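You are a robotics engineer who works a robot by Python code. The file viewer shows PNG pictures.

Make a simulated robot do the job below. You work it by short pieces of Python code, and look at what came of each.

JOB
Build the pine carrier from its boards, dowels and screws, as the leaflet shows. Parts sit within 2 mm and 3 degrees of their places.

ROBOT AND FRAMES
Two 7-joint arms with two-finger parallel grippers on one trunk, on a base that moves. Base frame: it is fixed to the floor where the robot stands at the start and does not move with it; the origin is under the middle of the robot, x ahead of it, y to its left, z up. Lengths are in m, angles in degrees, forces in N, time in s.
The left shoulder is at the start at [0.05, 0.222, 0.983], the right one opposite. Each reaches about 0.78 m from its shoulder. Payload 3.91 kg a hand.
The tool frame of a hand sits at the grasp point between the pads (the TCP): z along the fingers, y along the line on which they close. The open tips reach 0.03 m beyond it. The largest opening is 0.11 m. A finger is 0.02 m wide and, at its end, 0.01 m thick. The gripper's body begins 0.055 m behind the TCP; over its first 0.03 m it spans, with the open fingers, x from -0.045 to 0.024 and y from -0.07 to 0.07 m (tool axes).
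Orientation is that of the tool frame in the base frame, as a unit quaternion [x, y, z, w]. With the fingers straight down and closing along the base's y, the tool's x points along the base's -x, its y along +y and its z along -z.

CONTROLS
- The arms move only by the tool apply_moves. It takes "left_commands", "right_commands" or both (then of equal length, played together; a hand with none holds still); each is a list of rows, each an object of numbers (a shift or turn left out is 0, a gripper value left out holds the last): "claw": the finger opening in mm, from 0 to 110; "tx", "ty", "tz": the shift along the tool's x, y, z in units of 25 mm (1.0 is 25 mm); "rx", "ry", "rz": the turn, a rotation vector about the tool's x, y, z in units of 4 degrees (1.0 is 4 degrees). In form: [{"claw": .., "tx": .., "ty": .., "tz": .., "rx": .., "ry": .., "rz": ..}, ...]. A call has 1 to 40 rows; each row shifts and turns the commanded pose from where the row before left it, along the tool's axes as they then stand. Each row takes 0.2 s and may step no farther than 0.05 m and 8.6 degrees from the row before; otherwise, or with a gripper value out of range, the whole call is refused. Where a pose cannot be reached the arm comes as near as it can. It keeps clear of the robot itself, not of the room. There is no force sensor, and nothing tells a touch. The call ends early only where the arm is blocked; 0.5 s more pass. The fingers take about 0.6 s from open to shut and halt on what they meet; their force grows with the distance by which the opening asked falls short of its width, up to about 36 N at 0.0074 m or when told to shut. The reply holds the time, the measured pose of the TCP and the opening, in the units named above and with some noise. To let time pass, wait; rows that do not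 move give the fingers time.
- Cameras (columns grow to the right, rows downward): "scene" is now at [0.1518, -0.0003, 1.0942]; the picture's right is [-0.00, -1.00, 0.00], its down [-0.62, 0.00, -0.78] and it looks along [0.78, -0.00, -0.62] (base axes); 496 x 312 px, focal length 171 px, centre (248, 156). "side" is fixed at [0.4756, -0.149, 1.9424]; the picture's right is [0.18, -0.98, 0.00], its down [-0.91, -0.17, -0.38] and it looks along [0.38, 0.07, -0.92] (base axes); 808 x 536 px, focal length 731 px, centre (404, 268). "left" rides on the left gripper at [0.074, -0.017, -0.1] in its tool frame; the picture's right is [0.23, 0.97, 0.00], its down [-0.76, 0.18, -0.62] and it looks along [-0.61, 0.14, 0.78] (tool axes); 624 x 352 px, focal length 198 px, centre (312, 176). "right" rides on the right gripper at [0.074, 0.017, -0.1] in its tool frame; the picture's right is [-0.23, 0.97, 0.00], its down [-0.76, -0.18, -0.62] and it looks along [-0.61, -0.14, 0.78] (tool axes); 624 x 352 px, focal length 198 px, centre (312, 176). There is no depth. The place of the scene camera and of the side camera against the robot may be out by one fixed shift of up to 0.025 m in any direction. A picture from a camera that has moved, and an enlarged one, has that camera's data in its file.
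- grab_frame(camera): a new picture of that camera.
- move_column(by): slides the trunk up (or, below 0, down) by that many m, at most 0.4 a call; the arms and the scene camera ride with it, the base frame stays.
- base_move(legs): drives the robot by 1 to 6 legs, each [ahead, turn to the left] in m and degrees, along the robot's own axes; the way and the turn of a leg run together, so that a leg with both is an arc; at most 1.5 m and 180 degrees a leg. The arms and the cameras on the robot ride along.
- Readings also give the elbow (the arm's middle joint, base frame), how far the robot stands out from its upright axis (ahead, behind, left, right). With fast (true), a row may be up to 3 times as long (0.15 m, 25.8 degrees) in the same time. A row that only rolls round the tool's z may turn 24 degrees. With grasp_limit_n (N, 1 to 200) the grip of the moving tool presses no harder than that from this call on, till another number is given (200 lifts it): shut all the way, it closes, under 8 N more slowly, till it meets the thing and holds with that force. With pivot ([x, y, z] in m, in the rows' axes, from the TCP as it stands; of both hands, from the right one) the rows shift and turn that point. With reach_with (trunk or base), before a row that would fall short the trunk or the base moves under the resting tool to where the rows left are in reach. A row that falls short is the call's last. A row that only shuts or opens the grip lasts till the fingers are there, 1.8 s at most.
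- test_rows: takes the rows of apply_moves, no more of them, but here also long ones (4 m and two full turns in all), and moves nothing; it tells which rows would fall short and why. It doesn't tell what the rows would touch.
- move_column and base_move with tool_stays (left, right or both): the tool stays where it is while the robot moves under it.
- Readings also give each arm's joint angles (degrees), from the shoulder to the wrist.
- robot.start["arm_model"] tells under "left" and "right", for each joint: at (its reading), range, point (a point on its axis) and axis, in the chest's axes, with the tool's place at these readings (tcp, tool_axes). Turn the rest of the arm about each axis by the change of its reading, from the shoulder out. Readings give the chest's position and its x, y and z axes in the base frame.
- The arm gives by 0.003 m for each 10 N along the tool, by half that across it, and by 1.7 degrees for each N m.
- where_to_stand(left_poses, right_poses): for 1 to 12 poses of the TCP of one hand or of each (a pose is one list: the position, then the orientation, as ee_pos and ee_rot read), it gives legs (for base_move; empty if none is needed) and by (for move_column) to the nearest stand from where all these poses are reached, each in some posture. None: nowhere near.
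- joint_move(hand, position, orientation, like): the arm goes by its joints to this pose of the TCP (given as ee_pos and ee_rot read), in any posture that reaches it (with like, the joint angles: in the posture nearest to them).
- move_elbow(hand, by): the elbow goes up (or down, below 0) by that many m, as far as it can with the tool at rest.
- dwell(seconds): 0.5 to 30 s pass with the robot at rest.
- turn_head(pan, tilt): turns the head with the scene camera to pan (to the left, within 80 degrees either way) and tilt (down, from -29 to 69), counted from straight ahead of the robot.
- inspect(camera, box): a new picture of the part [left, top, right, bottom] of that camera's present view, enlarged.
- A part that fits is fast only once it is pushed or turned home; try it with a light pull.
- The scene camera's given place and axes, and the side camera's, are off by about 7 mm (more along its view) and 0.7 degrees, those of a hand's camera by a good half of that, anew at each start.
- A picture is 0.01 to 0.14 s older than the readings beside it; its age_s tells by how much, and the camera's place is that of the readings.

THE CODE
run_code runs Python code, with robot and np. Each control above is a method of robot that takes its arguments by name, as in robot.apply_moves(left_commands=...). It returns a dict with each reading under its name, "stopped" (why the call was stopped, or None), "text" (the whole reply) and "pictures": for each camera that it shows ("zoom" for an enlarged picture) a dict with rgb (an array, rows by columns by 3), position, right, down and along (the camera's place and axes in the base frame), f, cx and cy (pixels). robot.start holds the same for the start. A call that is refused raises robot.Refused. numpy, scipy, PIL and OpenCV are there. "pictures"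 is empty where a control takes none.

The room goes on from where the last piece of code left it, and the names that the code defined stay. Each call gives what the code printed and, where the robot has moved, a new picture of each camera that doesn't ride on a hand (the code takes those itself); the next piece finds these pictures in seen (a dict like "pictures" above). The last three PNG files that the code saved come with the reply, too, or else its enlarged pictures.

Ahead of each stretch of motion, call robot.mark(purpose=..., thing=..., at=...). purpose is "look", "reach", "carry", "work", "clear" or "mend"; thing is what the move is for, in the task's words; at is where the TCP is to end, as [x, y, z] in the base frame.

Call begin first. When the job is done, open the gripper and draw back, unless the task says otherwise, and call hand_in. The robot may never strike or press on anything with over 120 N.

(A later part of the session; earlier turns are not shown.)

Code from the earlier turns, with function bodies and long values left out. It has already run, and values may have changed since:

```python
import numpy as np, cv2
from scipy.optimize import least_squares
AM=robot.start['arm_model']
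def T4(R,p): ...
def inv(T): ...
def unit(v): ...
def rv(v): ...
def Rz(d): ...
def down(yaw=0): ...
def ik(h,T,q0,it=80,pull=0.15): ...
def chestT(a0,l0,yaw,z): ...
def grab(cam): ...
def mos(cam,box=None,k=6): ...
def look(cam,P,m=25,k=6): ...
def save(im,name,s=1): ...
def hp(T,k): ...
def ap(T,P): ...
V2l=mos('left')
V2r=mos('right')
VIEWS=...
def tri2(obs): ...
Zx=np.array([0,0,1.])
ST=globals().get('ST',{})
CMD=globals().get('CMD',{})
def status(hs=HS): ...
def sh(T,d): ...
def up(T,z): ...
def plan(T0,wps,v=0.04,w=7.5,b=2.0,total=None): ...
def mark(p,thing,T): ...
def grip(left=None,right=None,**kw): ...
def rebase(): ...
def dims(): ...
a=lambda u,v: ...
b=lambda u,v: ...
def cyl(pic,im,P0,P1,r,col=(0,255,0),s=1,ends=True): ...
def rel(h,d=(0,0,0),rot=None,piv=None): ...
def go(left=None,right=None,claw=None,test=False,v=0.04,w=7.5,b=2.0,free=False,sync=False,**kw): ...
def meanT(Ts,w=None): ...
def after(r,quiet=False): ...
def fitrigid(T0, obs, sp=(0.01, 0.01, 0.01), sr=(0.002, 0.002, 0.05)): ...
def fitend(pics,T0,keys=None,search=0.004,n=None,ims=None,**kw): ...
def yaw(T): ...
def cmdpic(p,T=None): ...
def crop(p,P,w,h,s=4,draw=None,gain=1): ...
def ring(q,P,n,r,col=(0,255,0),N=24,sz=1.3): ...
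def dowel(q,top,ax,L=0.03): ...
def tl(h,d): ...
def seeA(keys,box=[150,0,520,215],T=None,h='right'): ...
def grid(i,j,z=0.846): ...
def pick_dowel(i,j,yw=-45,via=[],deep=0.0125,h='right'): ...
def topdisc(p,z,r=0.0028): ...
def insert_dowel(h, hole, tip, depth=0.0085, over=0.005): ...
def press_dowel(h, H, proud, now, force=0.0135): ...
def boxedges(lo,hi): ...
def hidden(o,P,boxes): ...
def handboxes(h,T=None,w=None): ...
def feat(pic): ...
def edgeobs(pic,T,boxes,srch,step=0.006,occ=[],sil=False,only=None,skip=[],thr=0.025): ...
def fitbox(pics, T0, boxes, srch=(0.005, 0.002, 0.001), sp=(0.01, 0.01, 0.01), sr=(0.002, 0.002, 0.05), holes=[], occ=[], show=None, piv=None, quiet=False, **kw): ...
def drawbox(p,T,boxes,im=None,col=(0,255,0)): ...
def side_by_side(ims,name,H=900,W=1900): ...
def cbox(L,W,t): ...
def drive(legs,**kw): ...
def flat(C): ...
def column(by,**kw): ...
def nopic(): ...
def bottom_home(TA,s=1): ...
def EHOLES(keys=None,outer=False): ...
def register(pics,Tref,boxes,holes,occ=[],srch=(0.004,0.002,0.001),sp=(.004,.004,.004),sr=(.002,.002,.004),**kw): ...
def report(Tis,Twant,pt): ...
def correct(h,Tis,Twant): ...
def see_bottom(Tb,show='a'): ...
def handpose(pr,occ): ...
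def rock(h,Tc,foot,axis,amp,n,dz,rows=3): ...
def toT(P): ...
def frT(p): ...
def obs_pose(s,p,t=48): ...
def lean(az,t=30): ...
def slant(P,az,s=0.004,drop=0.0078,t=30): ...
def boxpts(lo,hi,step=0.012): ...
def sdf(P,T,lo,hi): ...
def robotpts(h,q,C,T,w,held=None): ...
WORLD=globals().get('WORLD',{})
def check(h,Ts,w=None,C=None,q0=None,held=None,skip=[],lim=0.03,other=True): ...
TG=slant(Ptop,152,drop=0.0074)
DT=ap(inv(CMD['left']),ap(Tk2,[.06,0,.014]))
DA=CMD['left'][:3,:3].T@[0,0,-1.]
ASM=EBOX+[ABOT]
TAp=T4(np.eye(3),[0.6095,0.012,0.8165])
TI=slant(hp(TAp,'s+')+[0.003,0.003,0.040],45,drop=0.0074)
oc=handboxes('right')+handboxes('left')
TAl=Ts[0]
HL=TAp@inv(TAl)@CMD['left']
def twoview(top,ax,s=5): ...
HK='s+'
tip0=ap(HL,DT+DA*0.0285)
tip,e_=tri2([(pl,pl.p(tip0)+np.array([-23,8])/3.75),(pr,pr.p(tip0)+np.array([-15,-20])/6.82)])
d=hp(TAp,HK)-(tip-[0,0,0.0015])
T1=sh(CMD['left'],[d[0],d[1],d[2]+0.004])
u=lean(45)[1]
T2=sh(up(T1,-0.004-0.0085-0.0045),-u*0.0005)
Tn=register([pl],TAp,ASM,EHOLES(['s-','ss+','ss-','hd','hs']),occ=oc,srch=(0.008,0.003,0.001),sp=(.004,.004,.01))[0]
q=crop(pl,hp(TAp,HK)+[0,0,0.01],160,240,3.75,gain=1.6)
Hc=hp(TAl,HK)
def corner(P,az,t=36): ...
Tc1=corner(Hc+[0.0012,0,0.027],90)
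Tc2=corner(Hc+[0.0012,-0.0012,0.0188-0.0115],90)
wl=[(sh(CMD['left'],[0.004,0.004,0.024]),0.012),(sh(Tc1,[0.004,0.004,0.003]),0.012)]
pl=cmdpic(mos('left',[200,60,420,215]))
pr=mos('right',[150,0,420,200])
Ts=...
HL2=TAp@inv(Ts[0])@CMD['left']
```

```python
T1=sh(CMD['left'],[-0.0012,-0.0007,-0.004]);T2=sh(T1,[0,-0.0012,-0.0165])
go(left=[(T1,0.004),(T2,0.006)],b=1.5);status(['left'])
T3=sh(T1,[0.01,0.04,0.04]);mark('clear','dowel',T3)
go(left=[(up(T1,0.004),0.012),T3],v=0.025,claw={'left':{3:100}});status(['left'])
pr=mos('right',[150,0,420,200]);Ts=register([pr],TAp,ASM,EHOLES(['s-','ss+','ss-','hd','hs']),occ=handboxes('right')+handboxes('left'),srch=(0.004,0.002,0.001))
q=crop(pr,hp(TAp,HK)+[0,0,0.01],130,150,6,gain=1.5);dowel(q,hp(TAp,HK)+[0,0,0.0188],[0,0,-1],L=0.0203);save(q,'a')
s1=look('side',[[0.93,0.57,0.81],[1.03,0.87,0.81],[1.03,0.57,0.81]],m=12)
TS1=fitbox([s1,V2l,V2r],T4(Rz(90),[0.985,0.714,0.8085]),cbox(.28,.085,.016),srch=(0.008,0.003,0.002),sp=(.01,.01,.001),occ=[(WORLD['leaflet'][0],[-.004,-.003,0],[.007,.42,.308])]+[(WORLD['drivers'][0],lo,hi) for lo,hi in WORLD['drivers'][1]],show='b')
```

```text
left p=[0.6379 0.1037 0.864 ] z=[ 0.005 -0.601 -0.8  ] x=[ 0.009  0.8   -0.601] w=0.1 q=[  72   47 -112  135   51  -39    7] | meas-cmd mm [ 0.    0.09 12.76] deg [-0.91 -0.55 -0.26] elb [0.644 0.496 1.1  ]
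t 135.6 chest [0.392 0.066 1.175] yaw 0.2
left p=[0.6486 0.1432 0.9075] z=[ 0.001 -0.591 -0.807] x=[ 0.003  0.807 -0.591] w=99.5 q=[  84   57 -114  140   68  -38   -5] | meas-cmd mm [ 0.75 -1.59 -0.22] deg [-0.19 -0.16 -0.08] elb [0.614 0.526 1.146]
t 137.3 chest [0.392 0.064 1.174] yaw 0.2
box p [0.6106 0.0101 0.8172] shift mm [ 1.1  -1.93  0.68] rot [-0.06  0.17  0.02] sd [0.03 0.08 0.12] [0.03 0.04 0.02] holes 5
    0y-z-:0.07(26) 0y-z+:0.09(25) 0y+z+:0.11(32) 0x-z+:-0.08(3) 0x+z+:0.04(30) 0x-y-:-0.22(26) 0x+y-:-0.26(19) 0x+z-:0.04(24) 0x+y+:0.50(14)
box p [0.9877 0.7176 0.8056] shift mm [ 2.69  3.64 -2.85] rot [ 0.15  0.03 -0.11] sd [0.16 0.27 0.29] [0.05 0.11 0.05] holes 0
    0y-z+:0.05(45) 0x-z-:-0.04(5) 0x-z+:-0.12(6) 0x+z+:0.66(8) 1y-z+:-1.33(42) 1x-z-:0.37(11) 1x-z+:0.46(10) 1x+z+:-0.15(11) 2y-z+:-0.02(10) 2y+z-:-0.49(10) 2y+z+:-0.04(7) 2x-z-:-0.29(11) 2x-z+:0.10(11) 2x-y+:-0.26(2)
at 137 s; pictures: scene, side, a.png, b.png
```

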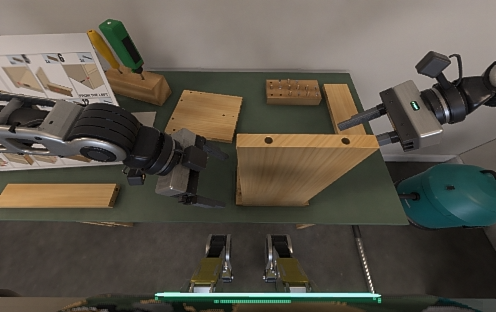

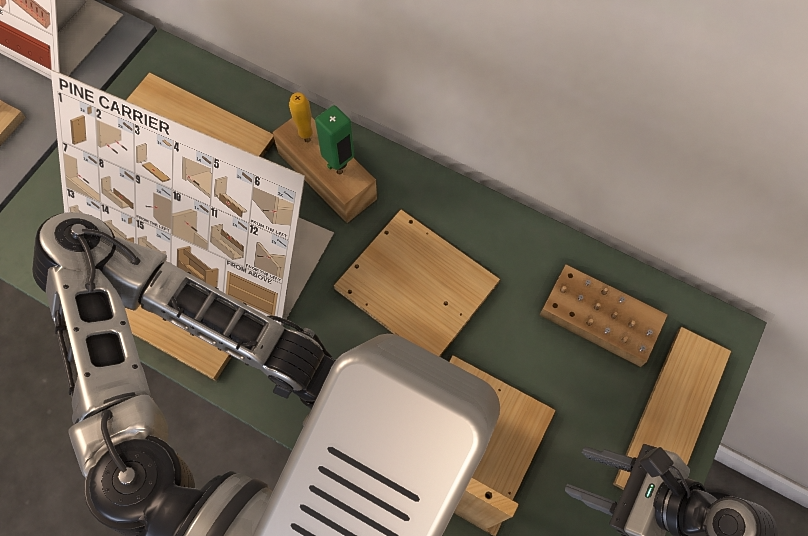

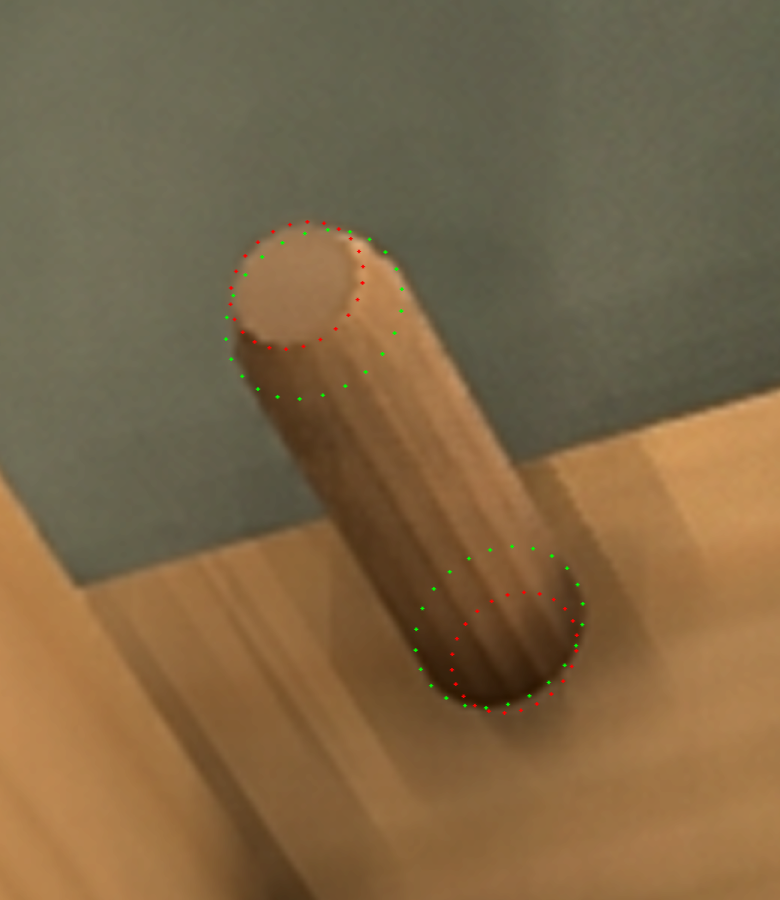

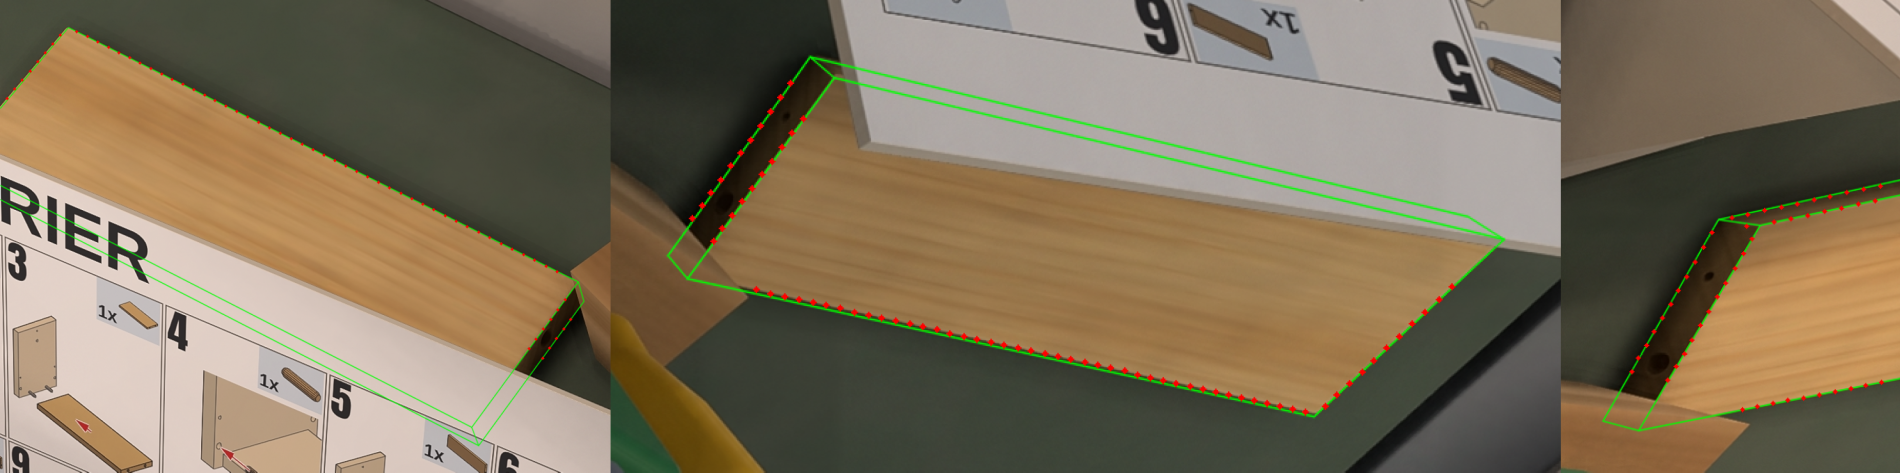

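```python
TS1[2,3]=0.8087;TS1[:3,:3]=Rz(89.9)
def clearance(h,T,C,w,keys,q0):
    q,e=ik(h,inv(C)@T,q0,it=60);rg=np.array(AM[h]['range']);O=robotpts(h,q,C,T,w)
    return q,e,np.minimum(q-rg[:,0],rg[:,1]-q).min(),{p:min(min((sdf(P,WORLD[k][0],lo,hi)-r).min() for lo,hi in WORLD[k][1]) for k in keys) for p,(P,r) in O.items()}
TGs=T4(down(-90.1),[0.987,0.717,0.8007+0.0025+0.03])
def swivels(h,T,C,w,keys):
    # clearance over the elbow's circle
    S=ap(C,[0.05,0.222 if h=='left' else -0.222,0]);W=ap(T,[0,0,-.19]);d=np.linalg.norm(W-S);n=(W-S)/d
    if d>0.58: return d,None
    x=(d*d+.2983**2-.2887**2)/(2*d);r=np.sqrt(.2983**2-x*x);upv=unit(Zx-n*n[2]);sd=np.cross(upv,n);out=[]
    for a in(-60,-30,0,30,60,90):
        E=S+n*x+r*(upv*np.cos(np.radians(a))+sd*np.sin(np.radians(a)))
        out.append(round(1e3*min(min((sdf(P,WORLD[k][0],lo,hi)-rr).min() for lo,hi in WORLD[k][1]) for k in keys for P,rr in[(np.linspace(S,E,12),.048),(np.linspace(E,W,20),.034)])))
    return round(d,3),out
for yw in(0,-20,-35):
    for a0 in(0.40,0.44):
        for l0 in(0.40,0.48,0.56):
            print(yw,a0,l0,swivels('left',TGs,chestT(a0,l0,yw,1.24),0.11,['leaflet']))
nopic()
```

```text
0 0.4 0.4 (np.float64(0.5868528265246747), None)
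0 0.4 0.48 (np.float64(0.579), [-15, -7, -4, -7, -14, -27])
0 0.4 0.56 (np.float64(0.5827488652927606), None)
0 0.44 0.4 (np.float64(0.55), [6, 21, 25, 18, -1, -27])
0 0.44 0.48 (np.float64(0.542), [5, 24, 30, 25, 7, -22])
0 0.44 0.56 (np.float64(0.546), [0, 20, 29, 26, 11, -18])
-20 0.4 0.4 (np.float64(0.527), [20, 38, 40, 30, 7, -26])
-20 0.4 0.48 (np.float64(0.514), [19, 40, 47, 39, 17, -21])
-20 0.4 0.56 (np.float64(0.513), [13, 37, 48, 44, 24, -11])
-20 0.44 0.4 (np.float64(0.493), [39, 57, 58, 46, 18, -24])
-20 0.44 0.48 (np.float64(0.478), [33, 57, 63, 55, 30, -16])
-20 0.44 0.56 (np.float64(0.478), [25, 52, 64, 61, 41, 7])
-35 0.4 0.4 (np.float64(0.499), [41, 57, 56, 42, 13, -26])
-35 0.4 0.48 (np.float64(0.479), [39, 59, 63, 53, 25, -21])
-35 0.4 0.56 (np.float64(0.472), [31, 57, 66, 61, 38, -2])
-35 0.44 0.4 (np.float64(0.466), [60, 72, 69, 54, 21, -25])
-35 0.44 0.48 (np.float64(0.444), [54, 73, 76, 65, 36, -16])
-35 0.44 0.56 (np.float64(0.436), [43, 70, 78, 74, 52, 13])
at 137 s; pictures: none, as the robot has not moved
```

```python
import copy
def scene_at(a):
    p=grab('scene');p.fix=sh(p.T,[a-ST['C'][0,3],0,0]);return p
print(tri2([(scene_at(0.057),(403,233)),(scene_at(0.301),(420,278)),(VIEWS['c1'],(1243,847))]))
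print(tri2([(VIEWS['c1'],(1400,492)),(scene_at(0.057),(420,119))]))
def legs_end(C,legs,n=1):
    x,y,t=C[0,3],C[1,3],np.radians(yaw(C));out=[]
    for d,a in legs:
        for i in range(n):
            b=np.radians(a)/n;ch=d/n*(np.sinc(b/2/np.pi));x+=ch*np.cos(t+b/2);y+=ch*np.sin(t+b/2);t+=b;out.append((x,y,np.degrees(t)))
    return out
def solve_legs(C,goal,legs0,wts=None):
    x0=np.array(legs0,float).ravel();w=np.tile([1,1/300],len(legs0)) if wts is None else np.array(wts)
    def f(x): e=legs_end(C,x.reshape(-1,2))[-1];return np.r_[(np.array(e)-goal)*[1e3,1e3,10],(x-x0)*w]
    return least_squares(f,x0).x.reshape(-1,2)
L1=solve_legs(ST['C'],[0.39,0.50,-30],[[-0.07,-92],[-0.45,0],[0.05,62]]);print(L1)
for x,y,t in legs_end(ST['C'],L1,5): C=chestT(x,y,t,0);print(round(x,3),round(y,3),round(t),'hip',ap(C,[[.10,.155,0],[-.12,.155,0]])[:,0])
TLh=T4(down(-60),[0.72,0.28,1.14]);TRh=T4(down(-30),[0.74,-0.10,1.14])
wl=[sh(CMD['left'],[0.03,0.04,0.08]),TLh];wr=[sh(CMD['right'],[0.0,0.0,0.08]),TRh]
check('left',plan(CMD['left'],wl));check('right',plan(CMD['right'],wr));nopic()
```

```text
(array([ 0.2599, -0.9606,  0.0034]), array([0.0035, 0.0028, 0.0059]))
(array([ 0.6841, -0.6921,  0.6373]), array([0.0123, 0.0123]))
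[[ -0.0651 -91.6666]
 [ -0.4412  -0.2113]
 [  0.0568  61.6605]]
0.38 0.066 -18 hip [0.5229 0.3138]
0.368 0.072 -36 hip [0.5407 0.3637]
0.359 0.082 -55 hip [0.5434 0.4165]
0.353 0.093 -73 hip [0.5308 0.4669]
0.352 0.106 -91 hip [0.5041 0.5097]
0.354 0.194 -91 hip [0.5063 0.512 ]
0.356 0.283 -92 hip [0.5085 0.5144]
0.359 0.371 -92 hip [0.5109 0.5169]
0.361 0.459 -92 hip [0.5132 0.5194]
0.364 0.547 -92 hip [0.5157 0.5221]
0.365 0.536 -79 hip [0.5354 0.4946]
0.368 0.525 -67 hip [0.5496 0.4636]
0.373 0.515 -55 hip [0.5576 0.4304]
0.381 0.507 -42 hip [0.5592 0.3965]
0.39 0.5 -30 hip [0.5541 0.3636]
left 11 rows, end q [ 120.   58.  -91.  122.  117. -102.    6.] limit margin 3 err 0.000 | 
right 15 rows, end q [121.  48. -94. 117. 117. -97. 101.] limit margin 17 err 0.000 |
at 137 s; pictures: none, as the robot has not moved
```

```python
mark('reach','side board',TGs)
column(0.062);status()
C0=flat(ST['C'])
TLh=C0@T4(down(-58),[0.39,0.48,1.185]);TRh=C0@T4(down(55),[0.39,-0.14,1.185])
wl=[sh(CMD['left'],[0.02,0.03,0.07]),T4(down(-70),[0.69,0.33,1.16]),TLh];wr=[T4(rv([30,0,0])@down(-60),[0.74,-0.16,1.10]),TRh]
check('left',plan(CMD['left'],wl));check('right',plan(CMD['right'],wr))
go(left=wl,right=wr,test=True,sync=True);nopic()
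```

```text
left p=[0.6479 0.143  0.968 ] z=[ 0.    -0.59  -0.807] x=[ 0.003  0.807 -0.59 ] w=99.5 q=[  85   57 -115  140   68  -38   -5] | meas-cmd mm [-0.01 -1.79  0.21] deg [-0.18 -0.1  -0.13] elb [0.615 0.527 1.21 ]
right p=[ 0.7242 -0.1494  1.0212] z=[ 0.002  0.74  -0.672] x=[-0.     0.672  0.74 ] w=44.8 q=[  87   84 -104  121  128  -51  106] | meas-cmd mm [-1.79  1.84  1.06] deg [-0.25 -0.09 -0.1 ] elb [ 0.496 -0.45   1.227]
t 138.6 chest [0.392 0.065 1.234] yaw 0.2
left 16 rows, end q [ 114.   78.  -92.   88.   94. -112.  -47.] limit margin 2 err 0.000 | 
right 23 rows, end q [117.  40. -95. 108. 113. -95.  13.] limit margin 19 err 0.000 | 
23 rows: every row is in reach
at 139 s; pictures: scene, side
```

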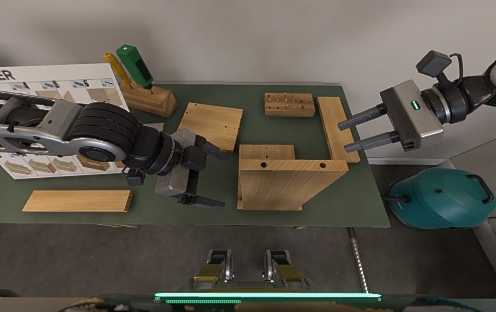

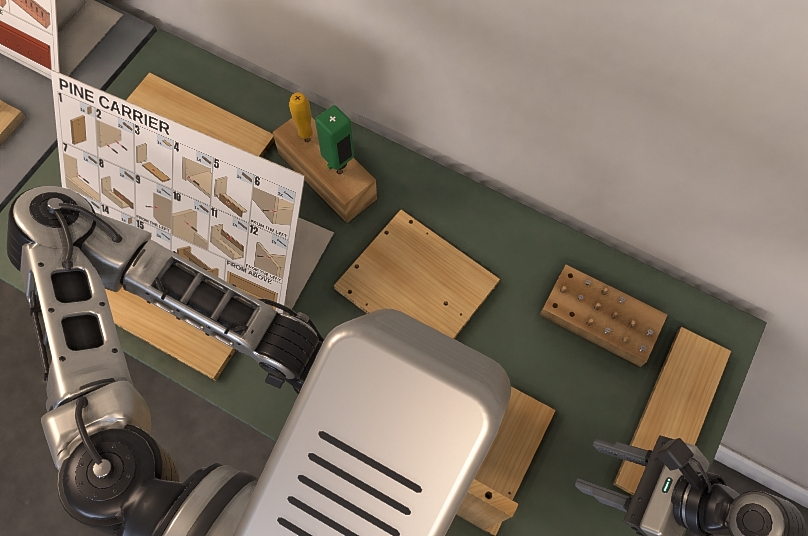

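```python
go(left=wl,right=wr,sync=True,claw={'left':110,'right':{6:0}});status()
L1=solve_legs(ST['C'],[0.378,0.50,-32],[[-0.075,-92],[-0.45,0],[0.05,60]]);print(L1)
drive(L1[:2]);status();nopic()
```

```text
left p=[0.7808 0.5447 1.1855] z=[-0.003 -0.002 -1.   ] x=[-0.531  0.847  0.   ] w=109.3 q=[ 121   78 -101   88   96 -110  -47] | meas-cmd mm [ 1.01 -1.55  0.51] deg [-0.1   0.18 -0.13] elb [0.512 0.572 1.274]
right p=[ 0.781  -0.0721  1.1868] z=[ 0.007 -0.007 -1.   ] x=[-0.573 -0.82   0.001] w=0.0 q=[ 107   40  -83  109  108 -103   17] | meas-cmd mm [-1.12  1.66  1.79] deg [-0.38 -0.43 -0.16] elb [ 0.676 -0.332  1.307]
t 143.4 chest [0.394 0.066 1.235] yaw 0.2
[[ -0.0703 -90.3589]
 [ -0.4381  -0.3599]
 [  0.0579  58.5015]]
left p=[0.8234 0.1382 1.1858] z=[-0.001  0.001 -1.   ] x=[ 0.857  0.515 -0.   ] w=109.3 q=[ 121   78 -101   88   96 -110  -47] | meas-cmd mm [-1.72 -1.01  0.79] deg [ 0.06  0.05 -0.26] elb [0.857 0.406 1.274]
right p=[0.2068 0.1481 1.187 ] z=[-0.005 -0.006 -1.   ] x=[-0.809  0.588  0.001] w=0.0 q=[ 107   40  -83  109  108 -103   17] | meas-cmd mm [1.67 1.07 1.99] deg [-0.33  0.29 -0.29] elb [-0.05   0.257  1.308]
t 150.2 chest [0.351 0.533 1.235] yaw -90.7
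at 150 s; pictures: scene, side
```

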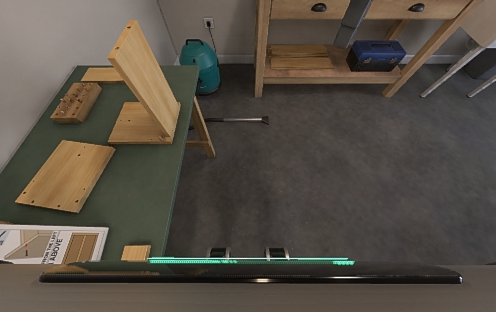

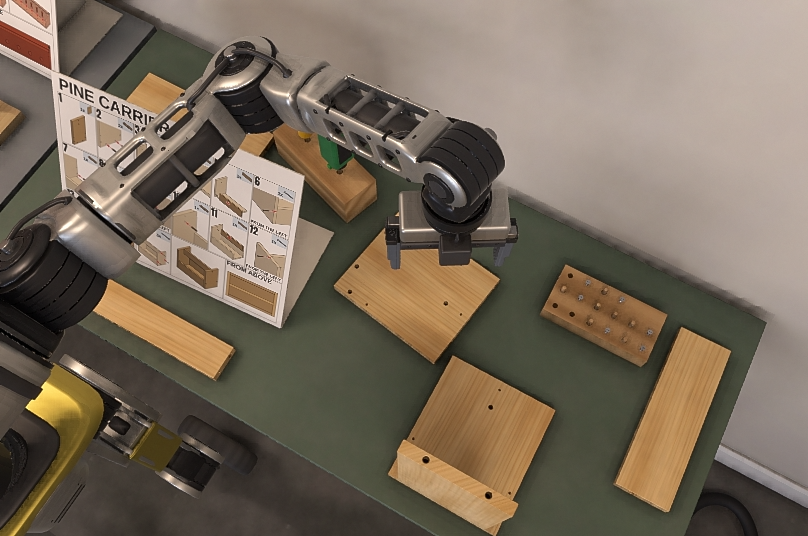

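```python
print(ST['head pan, tilt'])
L2=solve_legs(ST['C'],[0.378,0.485,-32],[[0.055,58.7]]);print(L2,legs_end(ST['C'],L2))
drive(L2);status()
p=cmdpic(mos('left',[60,0,560,225],k=4))
WB=lambda *ks:[(WORLD[k][0],np.array(lo)-.003,np.array(hi)+.003) for k in ks for lo,hi in WORLD[k][1]]
SB=cbox(.28,.085,.016)
Tm=fitbox([p],TS1,SB,srch=(0.008,0.003,0.002),sp=(.01,.01,.002),occ=WB('leaflet','drivers')+handboxes('left',CMD['left']))
im=drawbox(p,Tm,SB);drawbox(p,*WORLD['leaflet'],im=im,col=(255,0,255));drawbox(p,*WORLD['drivers'],im=im,col=(255,0,255));save(im,'a',0.9)
wl=[T4(down(-90.1),[0.992,0.717,1.10]),(up(TGs,0.07),0.03)]
check('left',plan(CMD['left'],wl+[TGs]),lim=0.06);go(left=wl+[TGs],test=True)
```

```text
[0.1, 62.0]
[[ 0.0578 58.7329]] [(np.float64(0.37753517573183276), np.float64(0.48474619287301407), np.float64(-31.99744600356326))]
STOPPED stopped in leg 1: the robot was blocked (the scanner: something stands in the base's way); the commanded pose is now the measured one | clock: 156.9
left_ee_pos: [1.0967, 0.1781, 1.1862]
left_ee_rot: [0.888, 0.459, 0.0, -0.001]
left_gripper_width: 0.1093
left_joint angles: [121.3, 77.8, -100.6, 88.2, 96.1, -110.3, -47.3]
left_elbow: [1.0209, 0.4347, 1.2752]
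right_ee_pos: [0.5257, -0.0591, 1.1864]
right_ee_rot: [0.109, 0.994, -0.004, -0.001]
right_gripper_width: 0.0
right_joint angles: [106.7, 39.9, -82.6, 108.8, 107.9, -102.8, 16.9]
right_elbow: [0.2488, -0.0638, 1.3073]
trunk travel left (down, up): [-0.478, 0.005]
robot x, y, heading: [0.505, 0.3514, -67.2]
stands out: [0.455, 0.293, 0.562, 0.459]
chest position: [0.5045, 0.
left p=[0.98   0.5226 1.1861] z=[-0.001  0.001 -1.   ] x=[0.283 0.959 0.001] w=109.3 q=[ 121   78 -101   88   96 -110  -47] | meas-cmd mm [-0.1  -1.52  1.11] deg [ 0.07  0.08 -0.18] elb [0.826 0.741 1.275]
right p=[0.5172 0.1136 1.1861] z=[ 0.    -0.007 -1.   ] x=[-0.994 -0.111  0.001] w=0.0 q=[ 107   40  -83  109  108 -103   17] | meas-cmd mm [-0.37  2.27  1.09] deg [-0.4  -0.01 -0.39] elb [0.256 0.02  1.307]
t 156.9 chest [0.364 0.495 1.236] yaw -48.3
box p [0.9857 0.7166 0.8076] shift mm [-1.95 -1.03 -1.13] rot [0.01 0.   0.05] sd [0.74 0.17 1.45] [0.11 0.11 0.35] holes 0
    0y-z+:-0.12(7) 0y+z+:-0.10(7) 0x-z+:-0.00(14)
left 16 rows, end q [ 36.  90. -83.  76. 105. -45. -63.] limit margin 4 err 0.000 | body-leaflet 60@9, fore-leaflet 31@15, fing-table 2@15
16 rows: every row is in reach
at 157 s; pictures: scene, side, a.png
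```

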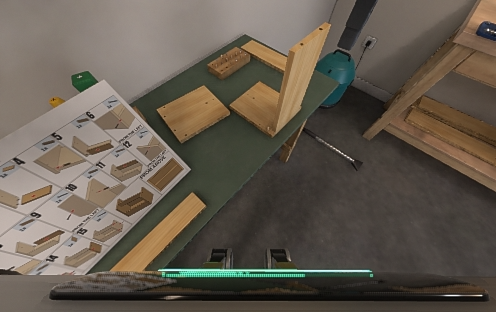

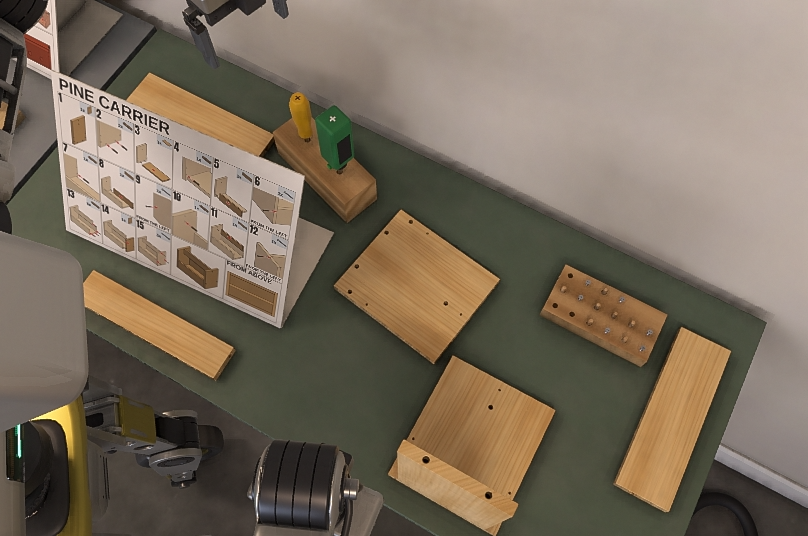

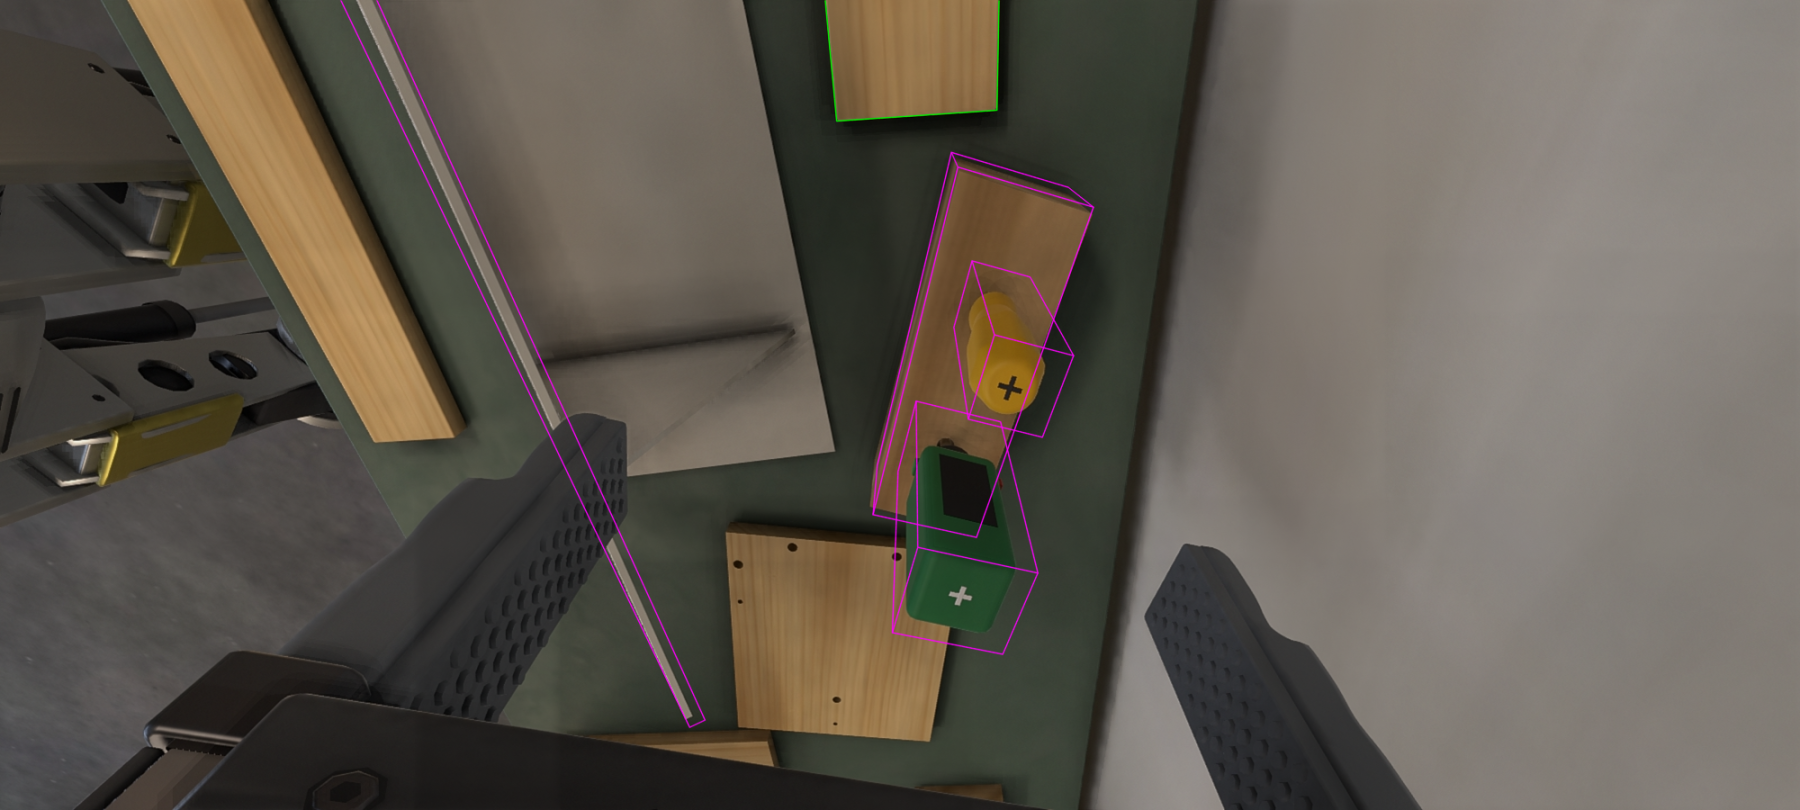

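```python
print(swivels('left',TGs,ST['C'],0.11,['leaflet']))
TGs=T4(down(-90.05),[0.9865,0.717,0.8007+0.0025+0.03])
wl=[T4(down(-90.05),[0.99,0.717,1.12]),(up(TGs,0.13),0.03)]
mark('reach','side board',TGs);go(left=wl);status(['left'])
check('left',[CMD['left']],lim=0.2);check('left',plan(CMD['left'],[TGs]),lim=0.06)
p=cmdpic(mos('left',[60,0,560,225],k=4))
Tm=fitbox([p],TS1,SB,srch=(0.008,0.003,0.002),sp=(.01,.01,.003),occ=WB('leaflet','drivers')+handboxes('left',CMD['left']),show='a')
```

```text
(np.float64(0.487), [38, 57, 59, 47, 19, -23])
left p=[0.9884 0.7148 0.9646] z=[-0.002  0.003 -1.   ] x=[0.007 1.    0.003] w=109.3 q=[ 110  108 -118   89   84  -82  -59] | meas-cmd mm [ 1.93 -2.23  1.42] deg [ 0.2   0.11 -0.35] elb [0.737 0.846 1.2  ]
t 159.8 chest [0.366 0.494 1.232] yaw -48.3
left 1 rows, end q [  95.  107. -108.   90.   89.  -77.  -58.] limit margin 38 err 0.000 | upper-leaflet 140@0, fore-wall 115@0, fore-leaflet 81@0, wrist-wall 106@0, wrist-leaflet 90@0, wrist-drivers 179@0, body-wall 76@0, body-leaflet 60@0, body-drivers 157@0, cam-wall 138@0, cam-leaflet 96@0, fing-table 132@0, fing-wall 79@0, fing-leaflet 77@0, fing-drivers 165@0
left 6 rows, end q [ 46.  91. -93.  77. 105. -45. -63.] limit margin 37 err 0.000 | fore-leaflet 31@5, fing-table 2@5
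box p [0.9843 0.7159 0.8061] shift mm [-3.35 -1.74 -2.57] rot [-0.04 -0.    0.17] sd [0.06 0.4  0.32] [0.11 0.11 0.05] holes 0
    0y-z+:0.01(39) 0y+z+:0.02(36) 0x-z+:-0.00(14)
at 160 s; pictures: scene, side, a.png
```

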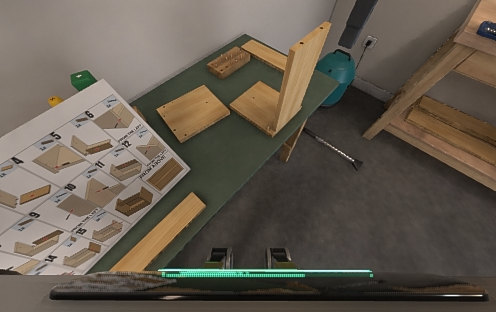

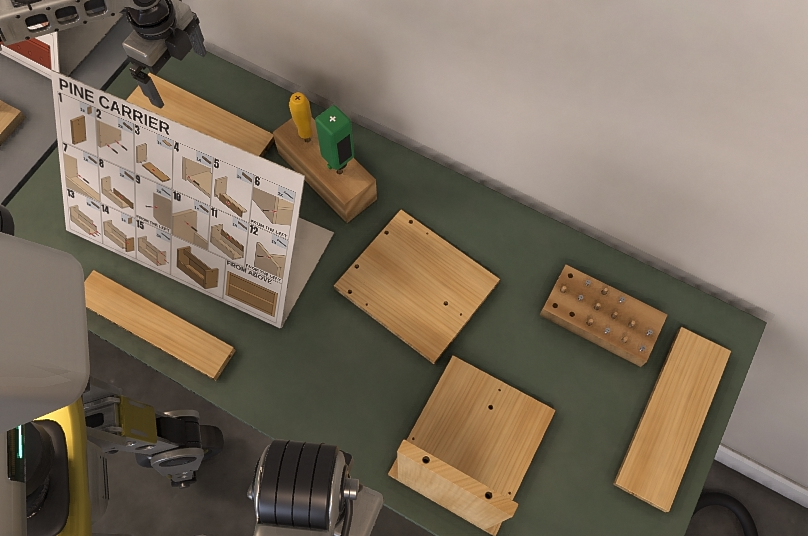

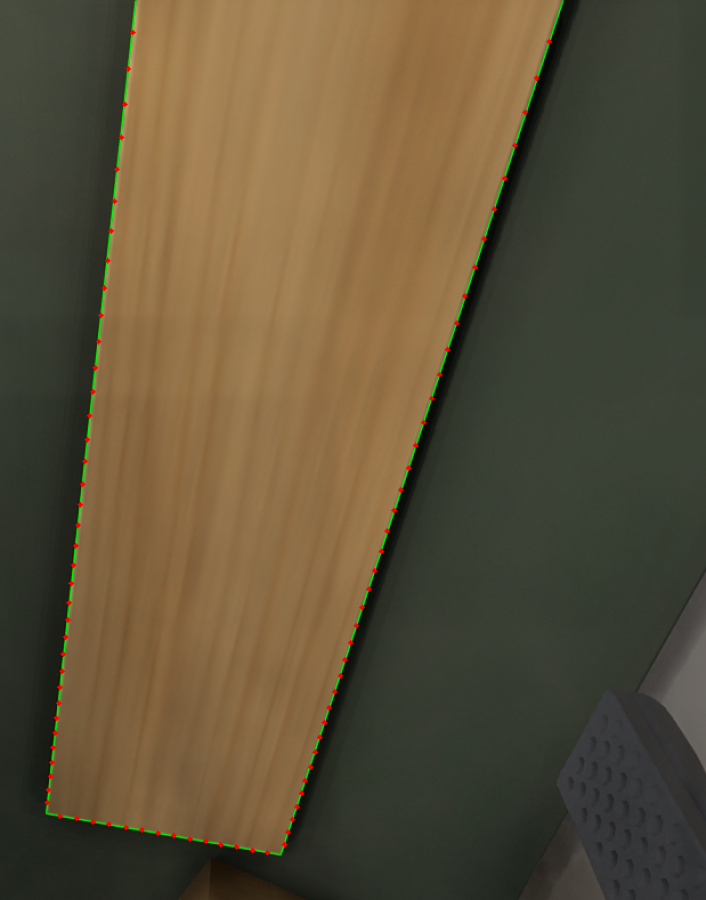

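```python
def realclear(h,keys):
    E=toT(np.array(ST[h+'_elbow']));S=ap(ST['C'],[0.05,0.222 if h=='left' else -0.222,0]);W=ap(ST[h],[0,0,-.19]);n=unit(W-S);upv=unit(Zx-n*n[2]);sd=np.cross(upv,n)
    print('swivel %.0f'%np.degrees(np.arctan2((E-S)@sd,(E-S)@upv)),{k:round(1e3*min((sdf(P,WORLD[k][0],lo,hi)-rr).min() for lo,hi in WORLD[k][1] for P,rr in[(np.linspace(S,E,12),.048),(np.linspace(E,W,20),.034)])) for k in keys})
realclear('left',['leaflet'])
after(robot.move_elbow(hand='left',by=0.16));status(['left']);realclear('left',['leaflet'])
TGs=T4(down(-90+0.07),[Tm[0,3],Tm[1,3],0.8061-0.008+0.0028+0.03])
go(left=[up(TGs,0.04)],v=0.03);status(['left']);realclear('left',['leaflet'])
p=cmdpic(mos('left',[60,0,560,225],k=4))
Tm=fitbox([p],Tm,SB,srch=(0.005,0.002),sp=(.01,.01,.003),occ=WB('leaflet','drivers')+handboxes('left',CMD['left']),show='a')
```

```text
swivel 87 {'leaflet': 73}
left p=[0.9875 0.7149 0.9651] z=[ 0.     0.005 -1.   ] x=[0.007 1.    0.005] w=109.3 q=[ -7 117 -47  89 132 -44 -72] | meas-cmd mm [ 1.02 -2.13  1.88] deg [ 0.3  -0.01 -0.35] elb [0.787 0.766 1.356]
t 163.2 chest [0.365 0.495 1.235] yaw -48.3
swivel 31 {'leaflet': 121}
left p=[0.9857 0.7151 0.872 ] z=[-0.003  0.002 -1.   ] x=[0.004 1.    0.002] w=109.3 q=[-22 102 -34  82 120 -39 -66] | meas-cmd mm [ 1.38 -0.82  1.14] deg [ 0.14  0.15 -0.31] elb [0.804 0.772 1.279]
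t 164.8 chest [0.364 0.494 1.236] yaw -48.3
swivel 36 {'leaflet': 63}
box p [0.9842 0.7159 0.806 ] shift mm [-0.12 -0.   -0.08] rot [-0.06 -0.    0.07] sd [ 0.05 10.    0.16] [0.1  0.11 0.06] holes 0
    0y-z+:0.01(29) 0y+z+:0.01(25)
at 165 s; pictures: scene, side, a.png
```

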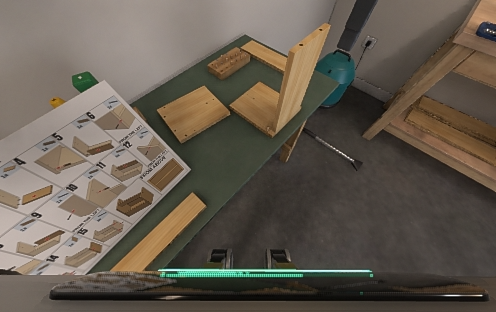

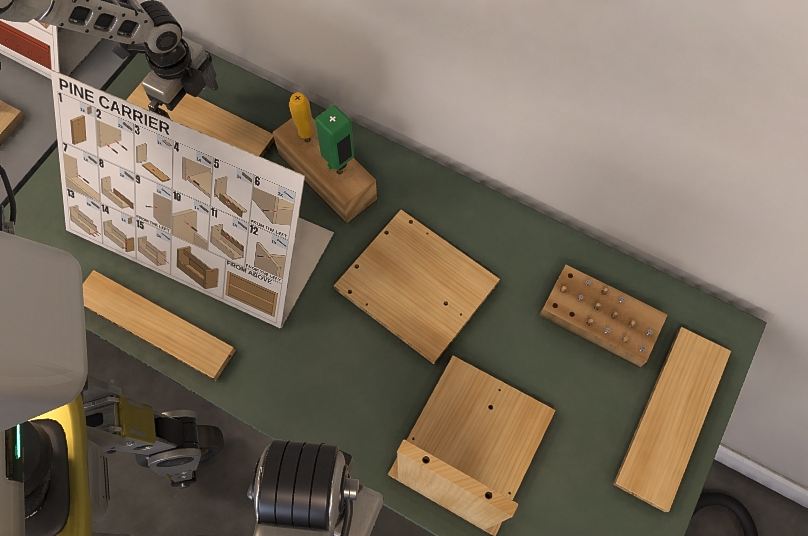

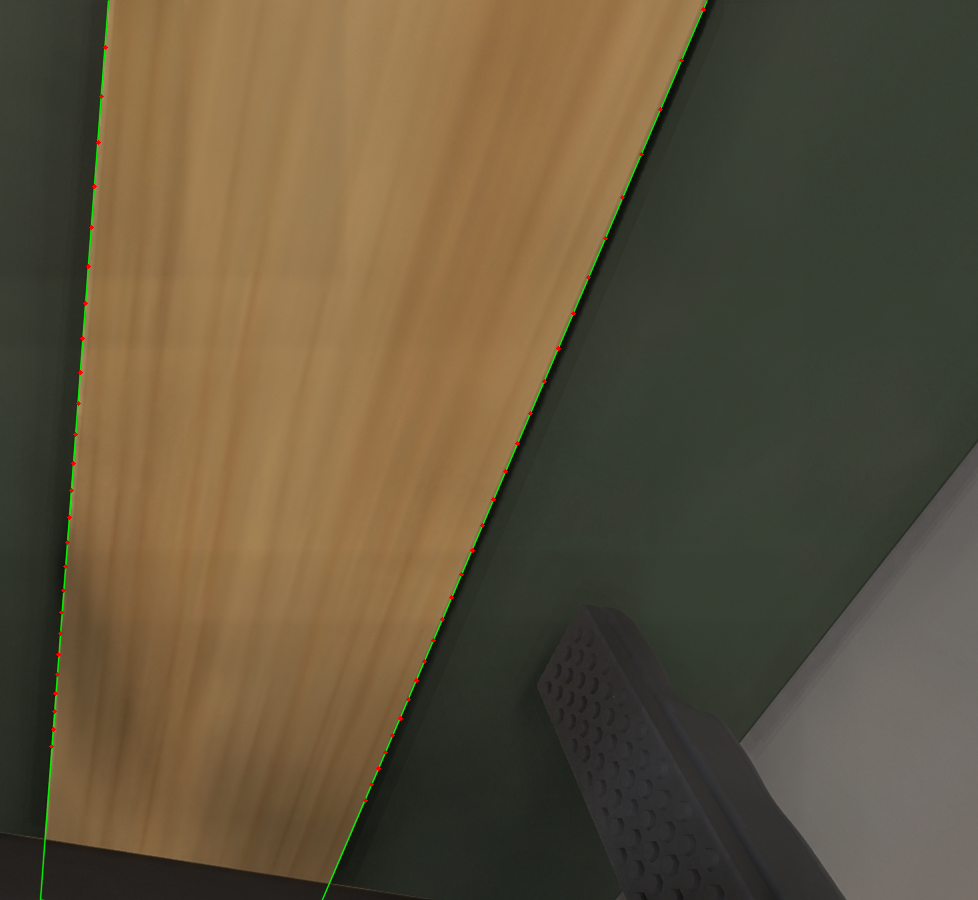

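```python
TGs=T4(down(-90+0.14),[Tm[0,3],Tm[1,3],TGs[2,3]])
go(left=[TGs],v=0.012);status(['left']);realclear('left',['leaflet'])
grip(left=0);status(['left'])
# side board frame: x along its length, y across, z through; here x = +l (to the camera)
GS=inv(CMD['left'])@T4(Rz(90.14),Tm[:3,3]);print(GS)
mark('carry','side board',up(TGs,0.36))
wl=[(up(TGs,0.03),0.012),(up(TGs,0.28),0.035),sh(TGs,[-0.04,-0.04,0.37])]
check('left',plan(CMD['left'],wl),held=(GS,SB),lim=0.05)
go(left=wl[:1]);status(['left'])
s1=look('side',[[0.93,0.57,0.84],[1.03,0.87,0.84],[1.03,0.57,0.84]],m=12)
Th_=fitbox([s1],CMD['left']@GS,SB,srch=(0.008,0.003,0.002),sp=(.004,.004,.004),sr=(.03,.01,.01),occ=WB('leaflet','drivers')+handboxes('left'),show='a')
```

```text
left p=[0.9843 0.7149 0.8322] z=[-0.005  0.004 -1.   ] x=[-0.003  1.     0.004] w=109.3 q=[-24  91 -24  76 105 -44 -62] | meas-cmd mm [ 0.12 -0.99  1.32] deg [0.25 0.26 0.01] elb [0.796 0.792 1.224]
t 166.2 chest [0.364 0.494 1.236] yaw -48.3
swivel 48 {'leaflet': 31}
left p=[0.9844 0.7148 0.8324] z=[-0.005  0.004 -1.   ] x=[-0.002  1.     0.004] w=85.0 q=[-24  91 -24  76 105 -44 -62] | meas-cmd mm [ 0.18 -1.07  1.47] deg [ 0.25  0.26 -0.  ] elb [0.796 0.792 1.224]
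t 167.3 chest [0.364 0.494 1.236] yaw -48.3
[[ 1.      0.      0.     -0.    ]
 [ 0.     -1.      0.      0.    ]
 [ 0.      0.     -1.      0.0249]
 [ 0.      0.      0.      1.    ]]
left 15 rows, end q [ 36. 123. -35.  97. 116. -93. -53.] limit margin 22 err 0.000 | fore-leaflet 33@0, fing-table 3@0, held-table 0@0, held-drivers 19@0
left p=[0.9843 0.7145 0.8612] z=[-0.005  0.003 -1.   ] x=[-0.002  1.     0.003] w=85.0 q=[-24 101 -31  81 119 -39 -65] | meas-cmd mm [ 0.09 -1.36  0.33] deg [ 0.16  0.27 -0.01] elb [0.801 0.774 1.271]
t 168.6 chest [0.366 0.495 1.234] yaw -48.3
box p [0.9857 0.717  0.8366] shift mm [1.47 1.07 0.57] rot [ 0.16  0.05 -0.24] sd [1.37 1.69 2.82] [0.25 0.49 0.15] holes 0
    0y-z+:0.01(23) 0x-z-:-0.05(6) 0x-z+:0.03(8) 0x+z+:-0.00(7)
at 169 s; pictures: scene, side, a.png
```

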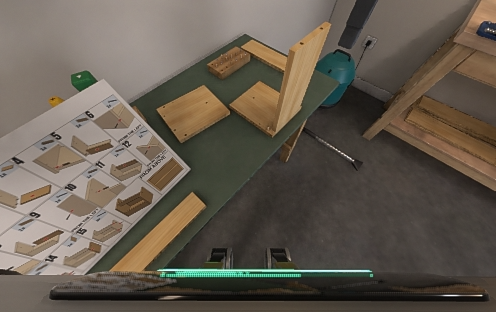

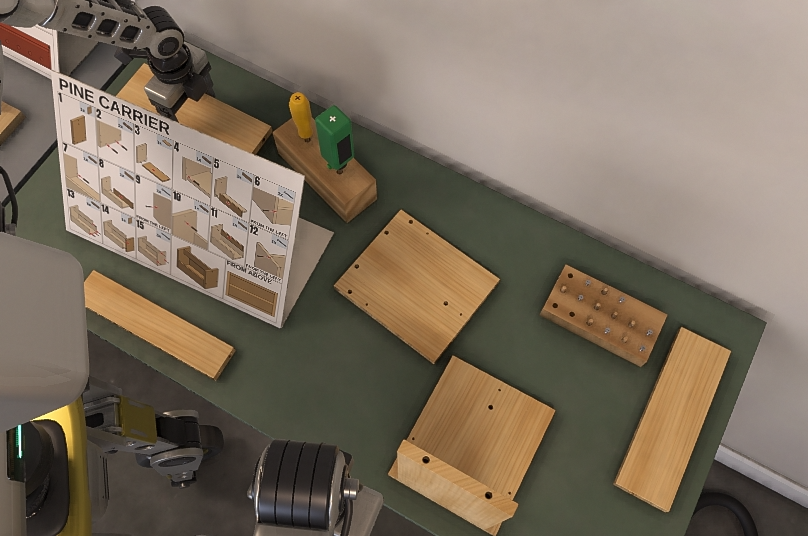

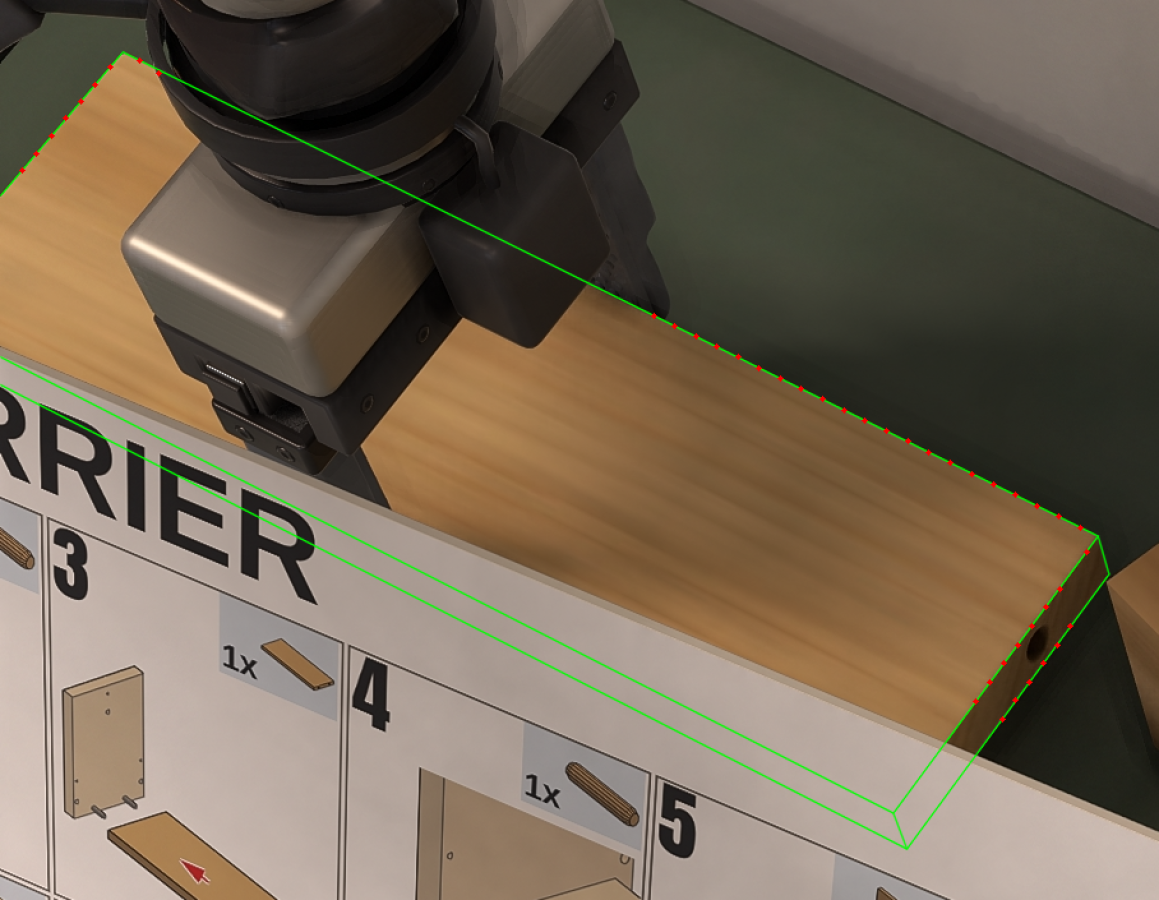

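```python
C0=flat(ST['C'])
TLc=C0@T4(down(-70),[0.38,0.36,1.19])
wl=[(up(TGs,0.29),0.035),(sh(TGs,[-0.04,-0.05,0.355]),0.035),TLc]
check('left',plan(CMD['left'],wl),held=(GS,SB),lim=0.05);go(left=wl,test=True)
mark('carry','side board',[0.652,0.119,0.99])
go(left=wl,w=6);status()
L3=solve_legs(ST['C'],[0.29,0.04,0],[[-0.04,-52],[0.47,0],[0.04,100]]);print(L3)
for x,y,t in legs_end(ST['C'],L3,4): C=chestT(x,y,t,0);print(round(x,3),round(y,3),round(t),'hip',ap(C,[[.10,.18,0],[-.15,.18,0]])[:,0])
nopic()
```

```text
left 18 rows, end q [-17. 122.  25. 105. 120. -87. -44.] limit margin 24 err 0.000 | fing-table 39@0, held-table 36@0, held-drivers 19@0
18 rows: every row is in reach
left p=[0.8866 0.4464 1.1925] z=[ 0.     0.005 -1.   ] x=[0.475 0.88  0.004] w=85.0 q=[-12 133  12 105 130 -78 -50] | meas-cmd mm [-1.   -4.51  2.47] deg [ 0.26 -0.03 -0.1 ] elb [0.766 0.703 1.434]
right p=[0.5175 0.1137 1.1861] z=[ 0.    -0.007 -1.   ] x=[-0.994 -0.112  0.001] w=0.0 q=[ 107   40  -83  109  108 -102   17] | meas-cmd mm [-0.05  2.38  1.14] deg [-0.4  -0.01 -0.33] elb [0.252 0.02  1.311]
t 172.8 chest [0.365 0.496 1.236] yaw -48.3
[[ -0.0384 -52.4613]
 [  0.4726   0.0378]
 [  0.0404 100.6805]]
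0.36 0.504 -61 hip [0.5654 0.4457]
0.356 0.513 -74 hip [0.5561 0.4893]
0.354 0.522 -88 hip [0.5385 0.528 ]
0.355 0.532 -101 hip [0.5134 0.5599]
0.333 0.416 -101 hip [0.4915 0.5379]
0.311 0.299 -101 hip [0.4695 0.516 ]
0.289 0.183 -101 hip [0.4476 0.494 ]
0.267 0.067 -101 hip [0.4258 0.4721]
0.268 0.057 -76 hip [0.467  0.4045]
0.272 0.048 -50 hip [0.4747 0.3151]
0.28 0.042 -25 hip [0.4473 0.221 ]
0.29 0.04 0 hip [0.39 0.14]
at 173 s; pictures: scene, side
```

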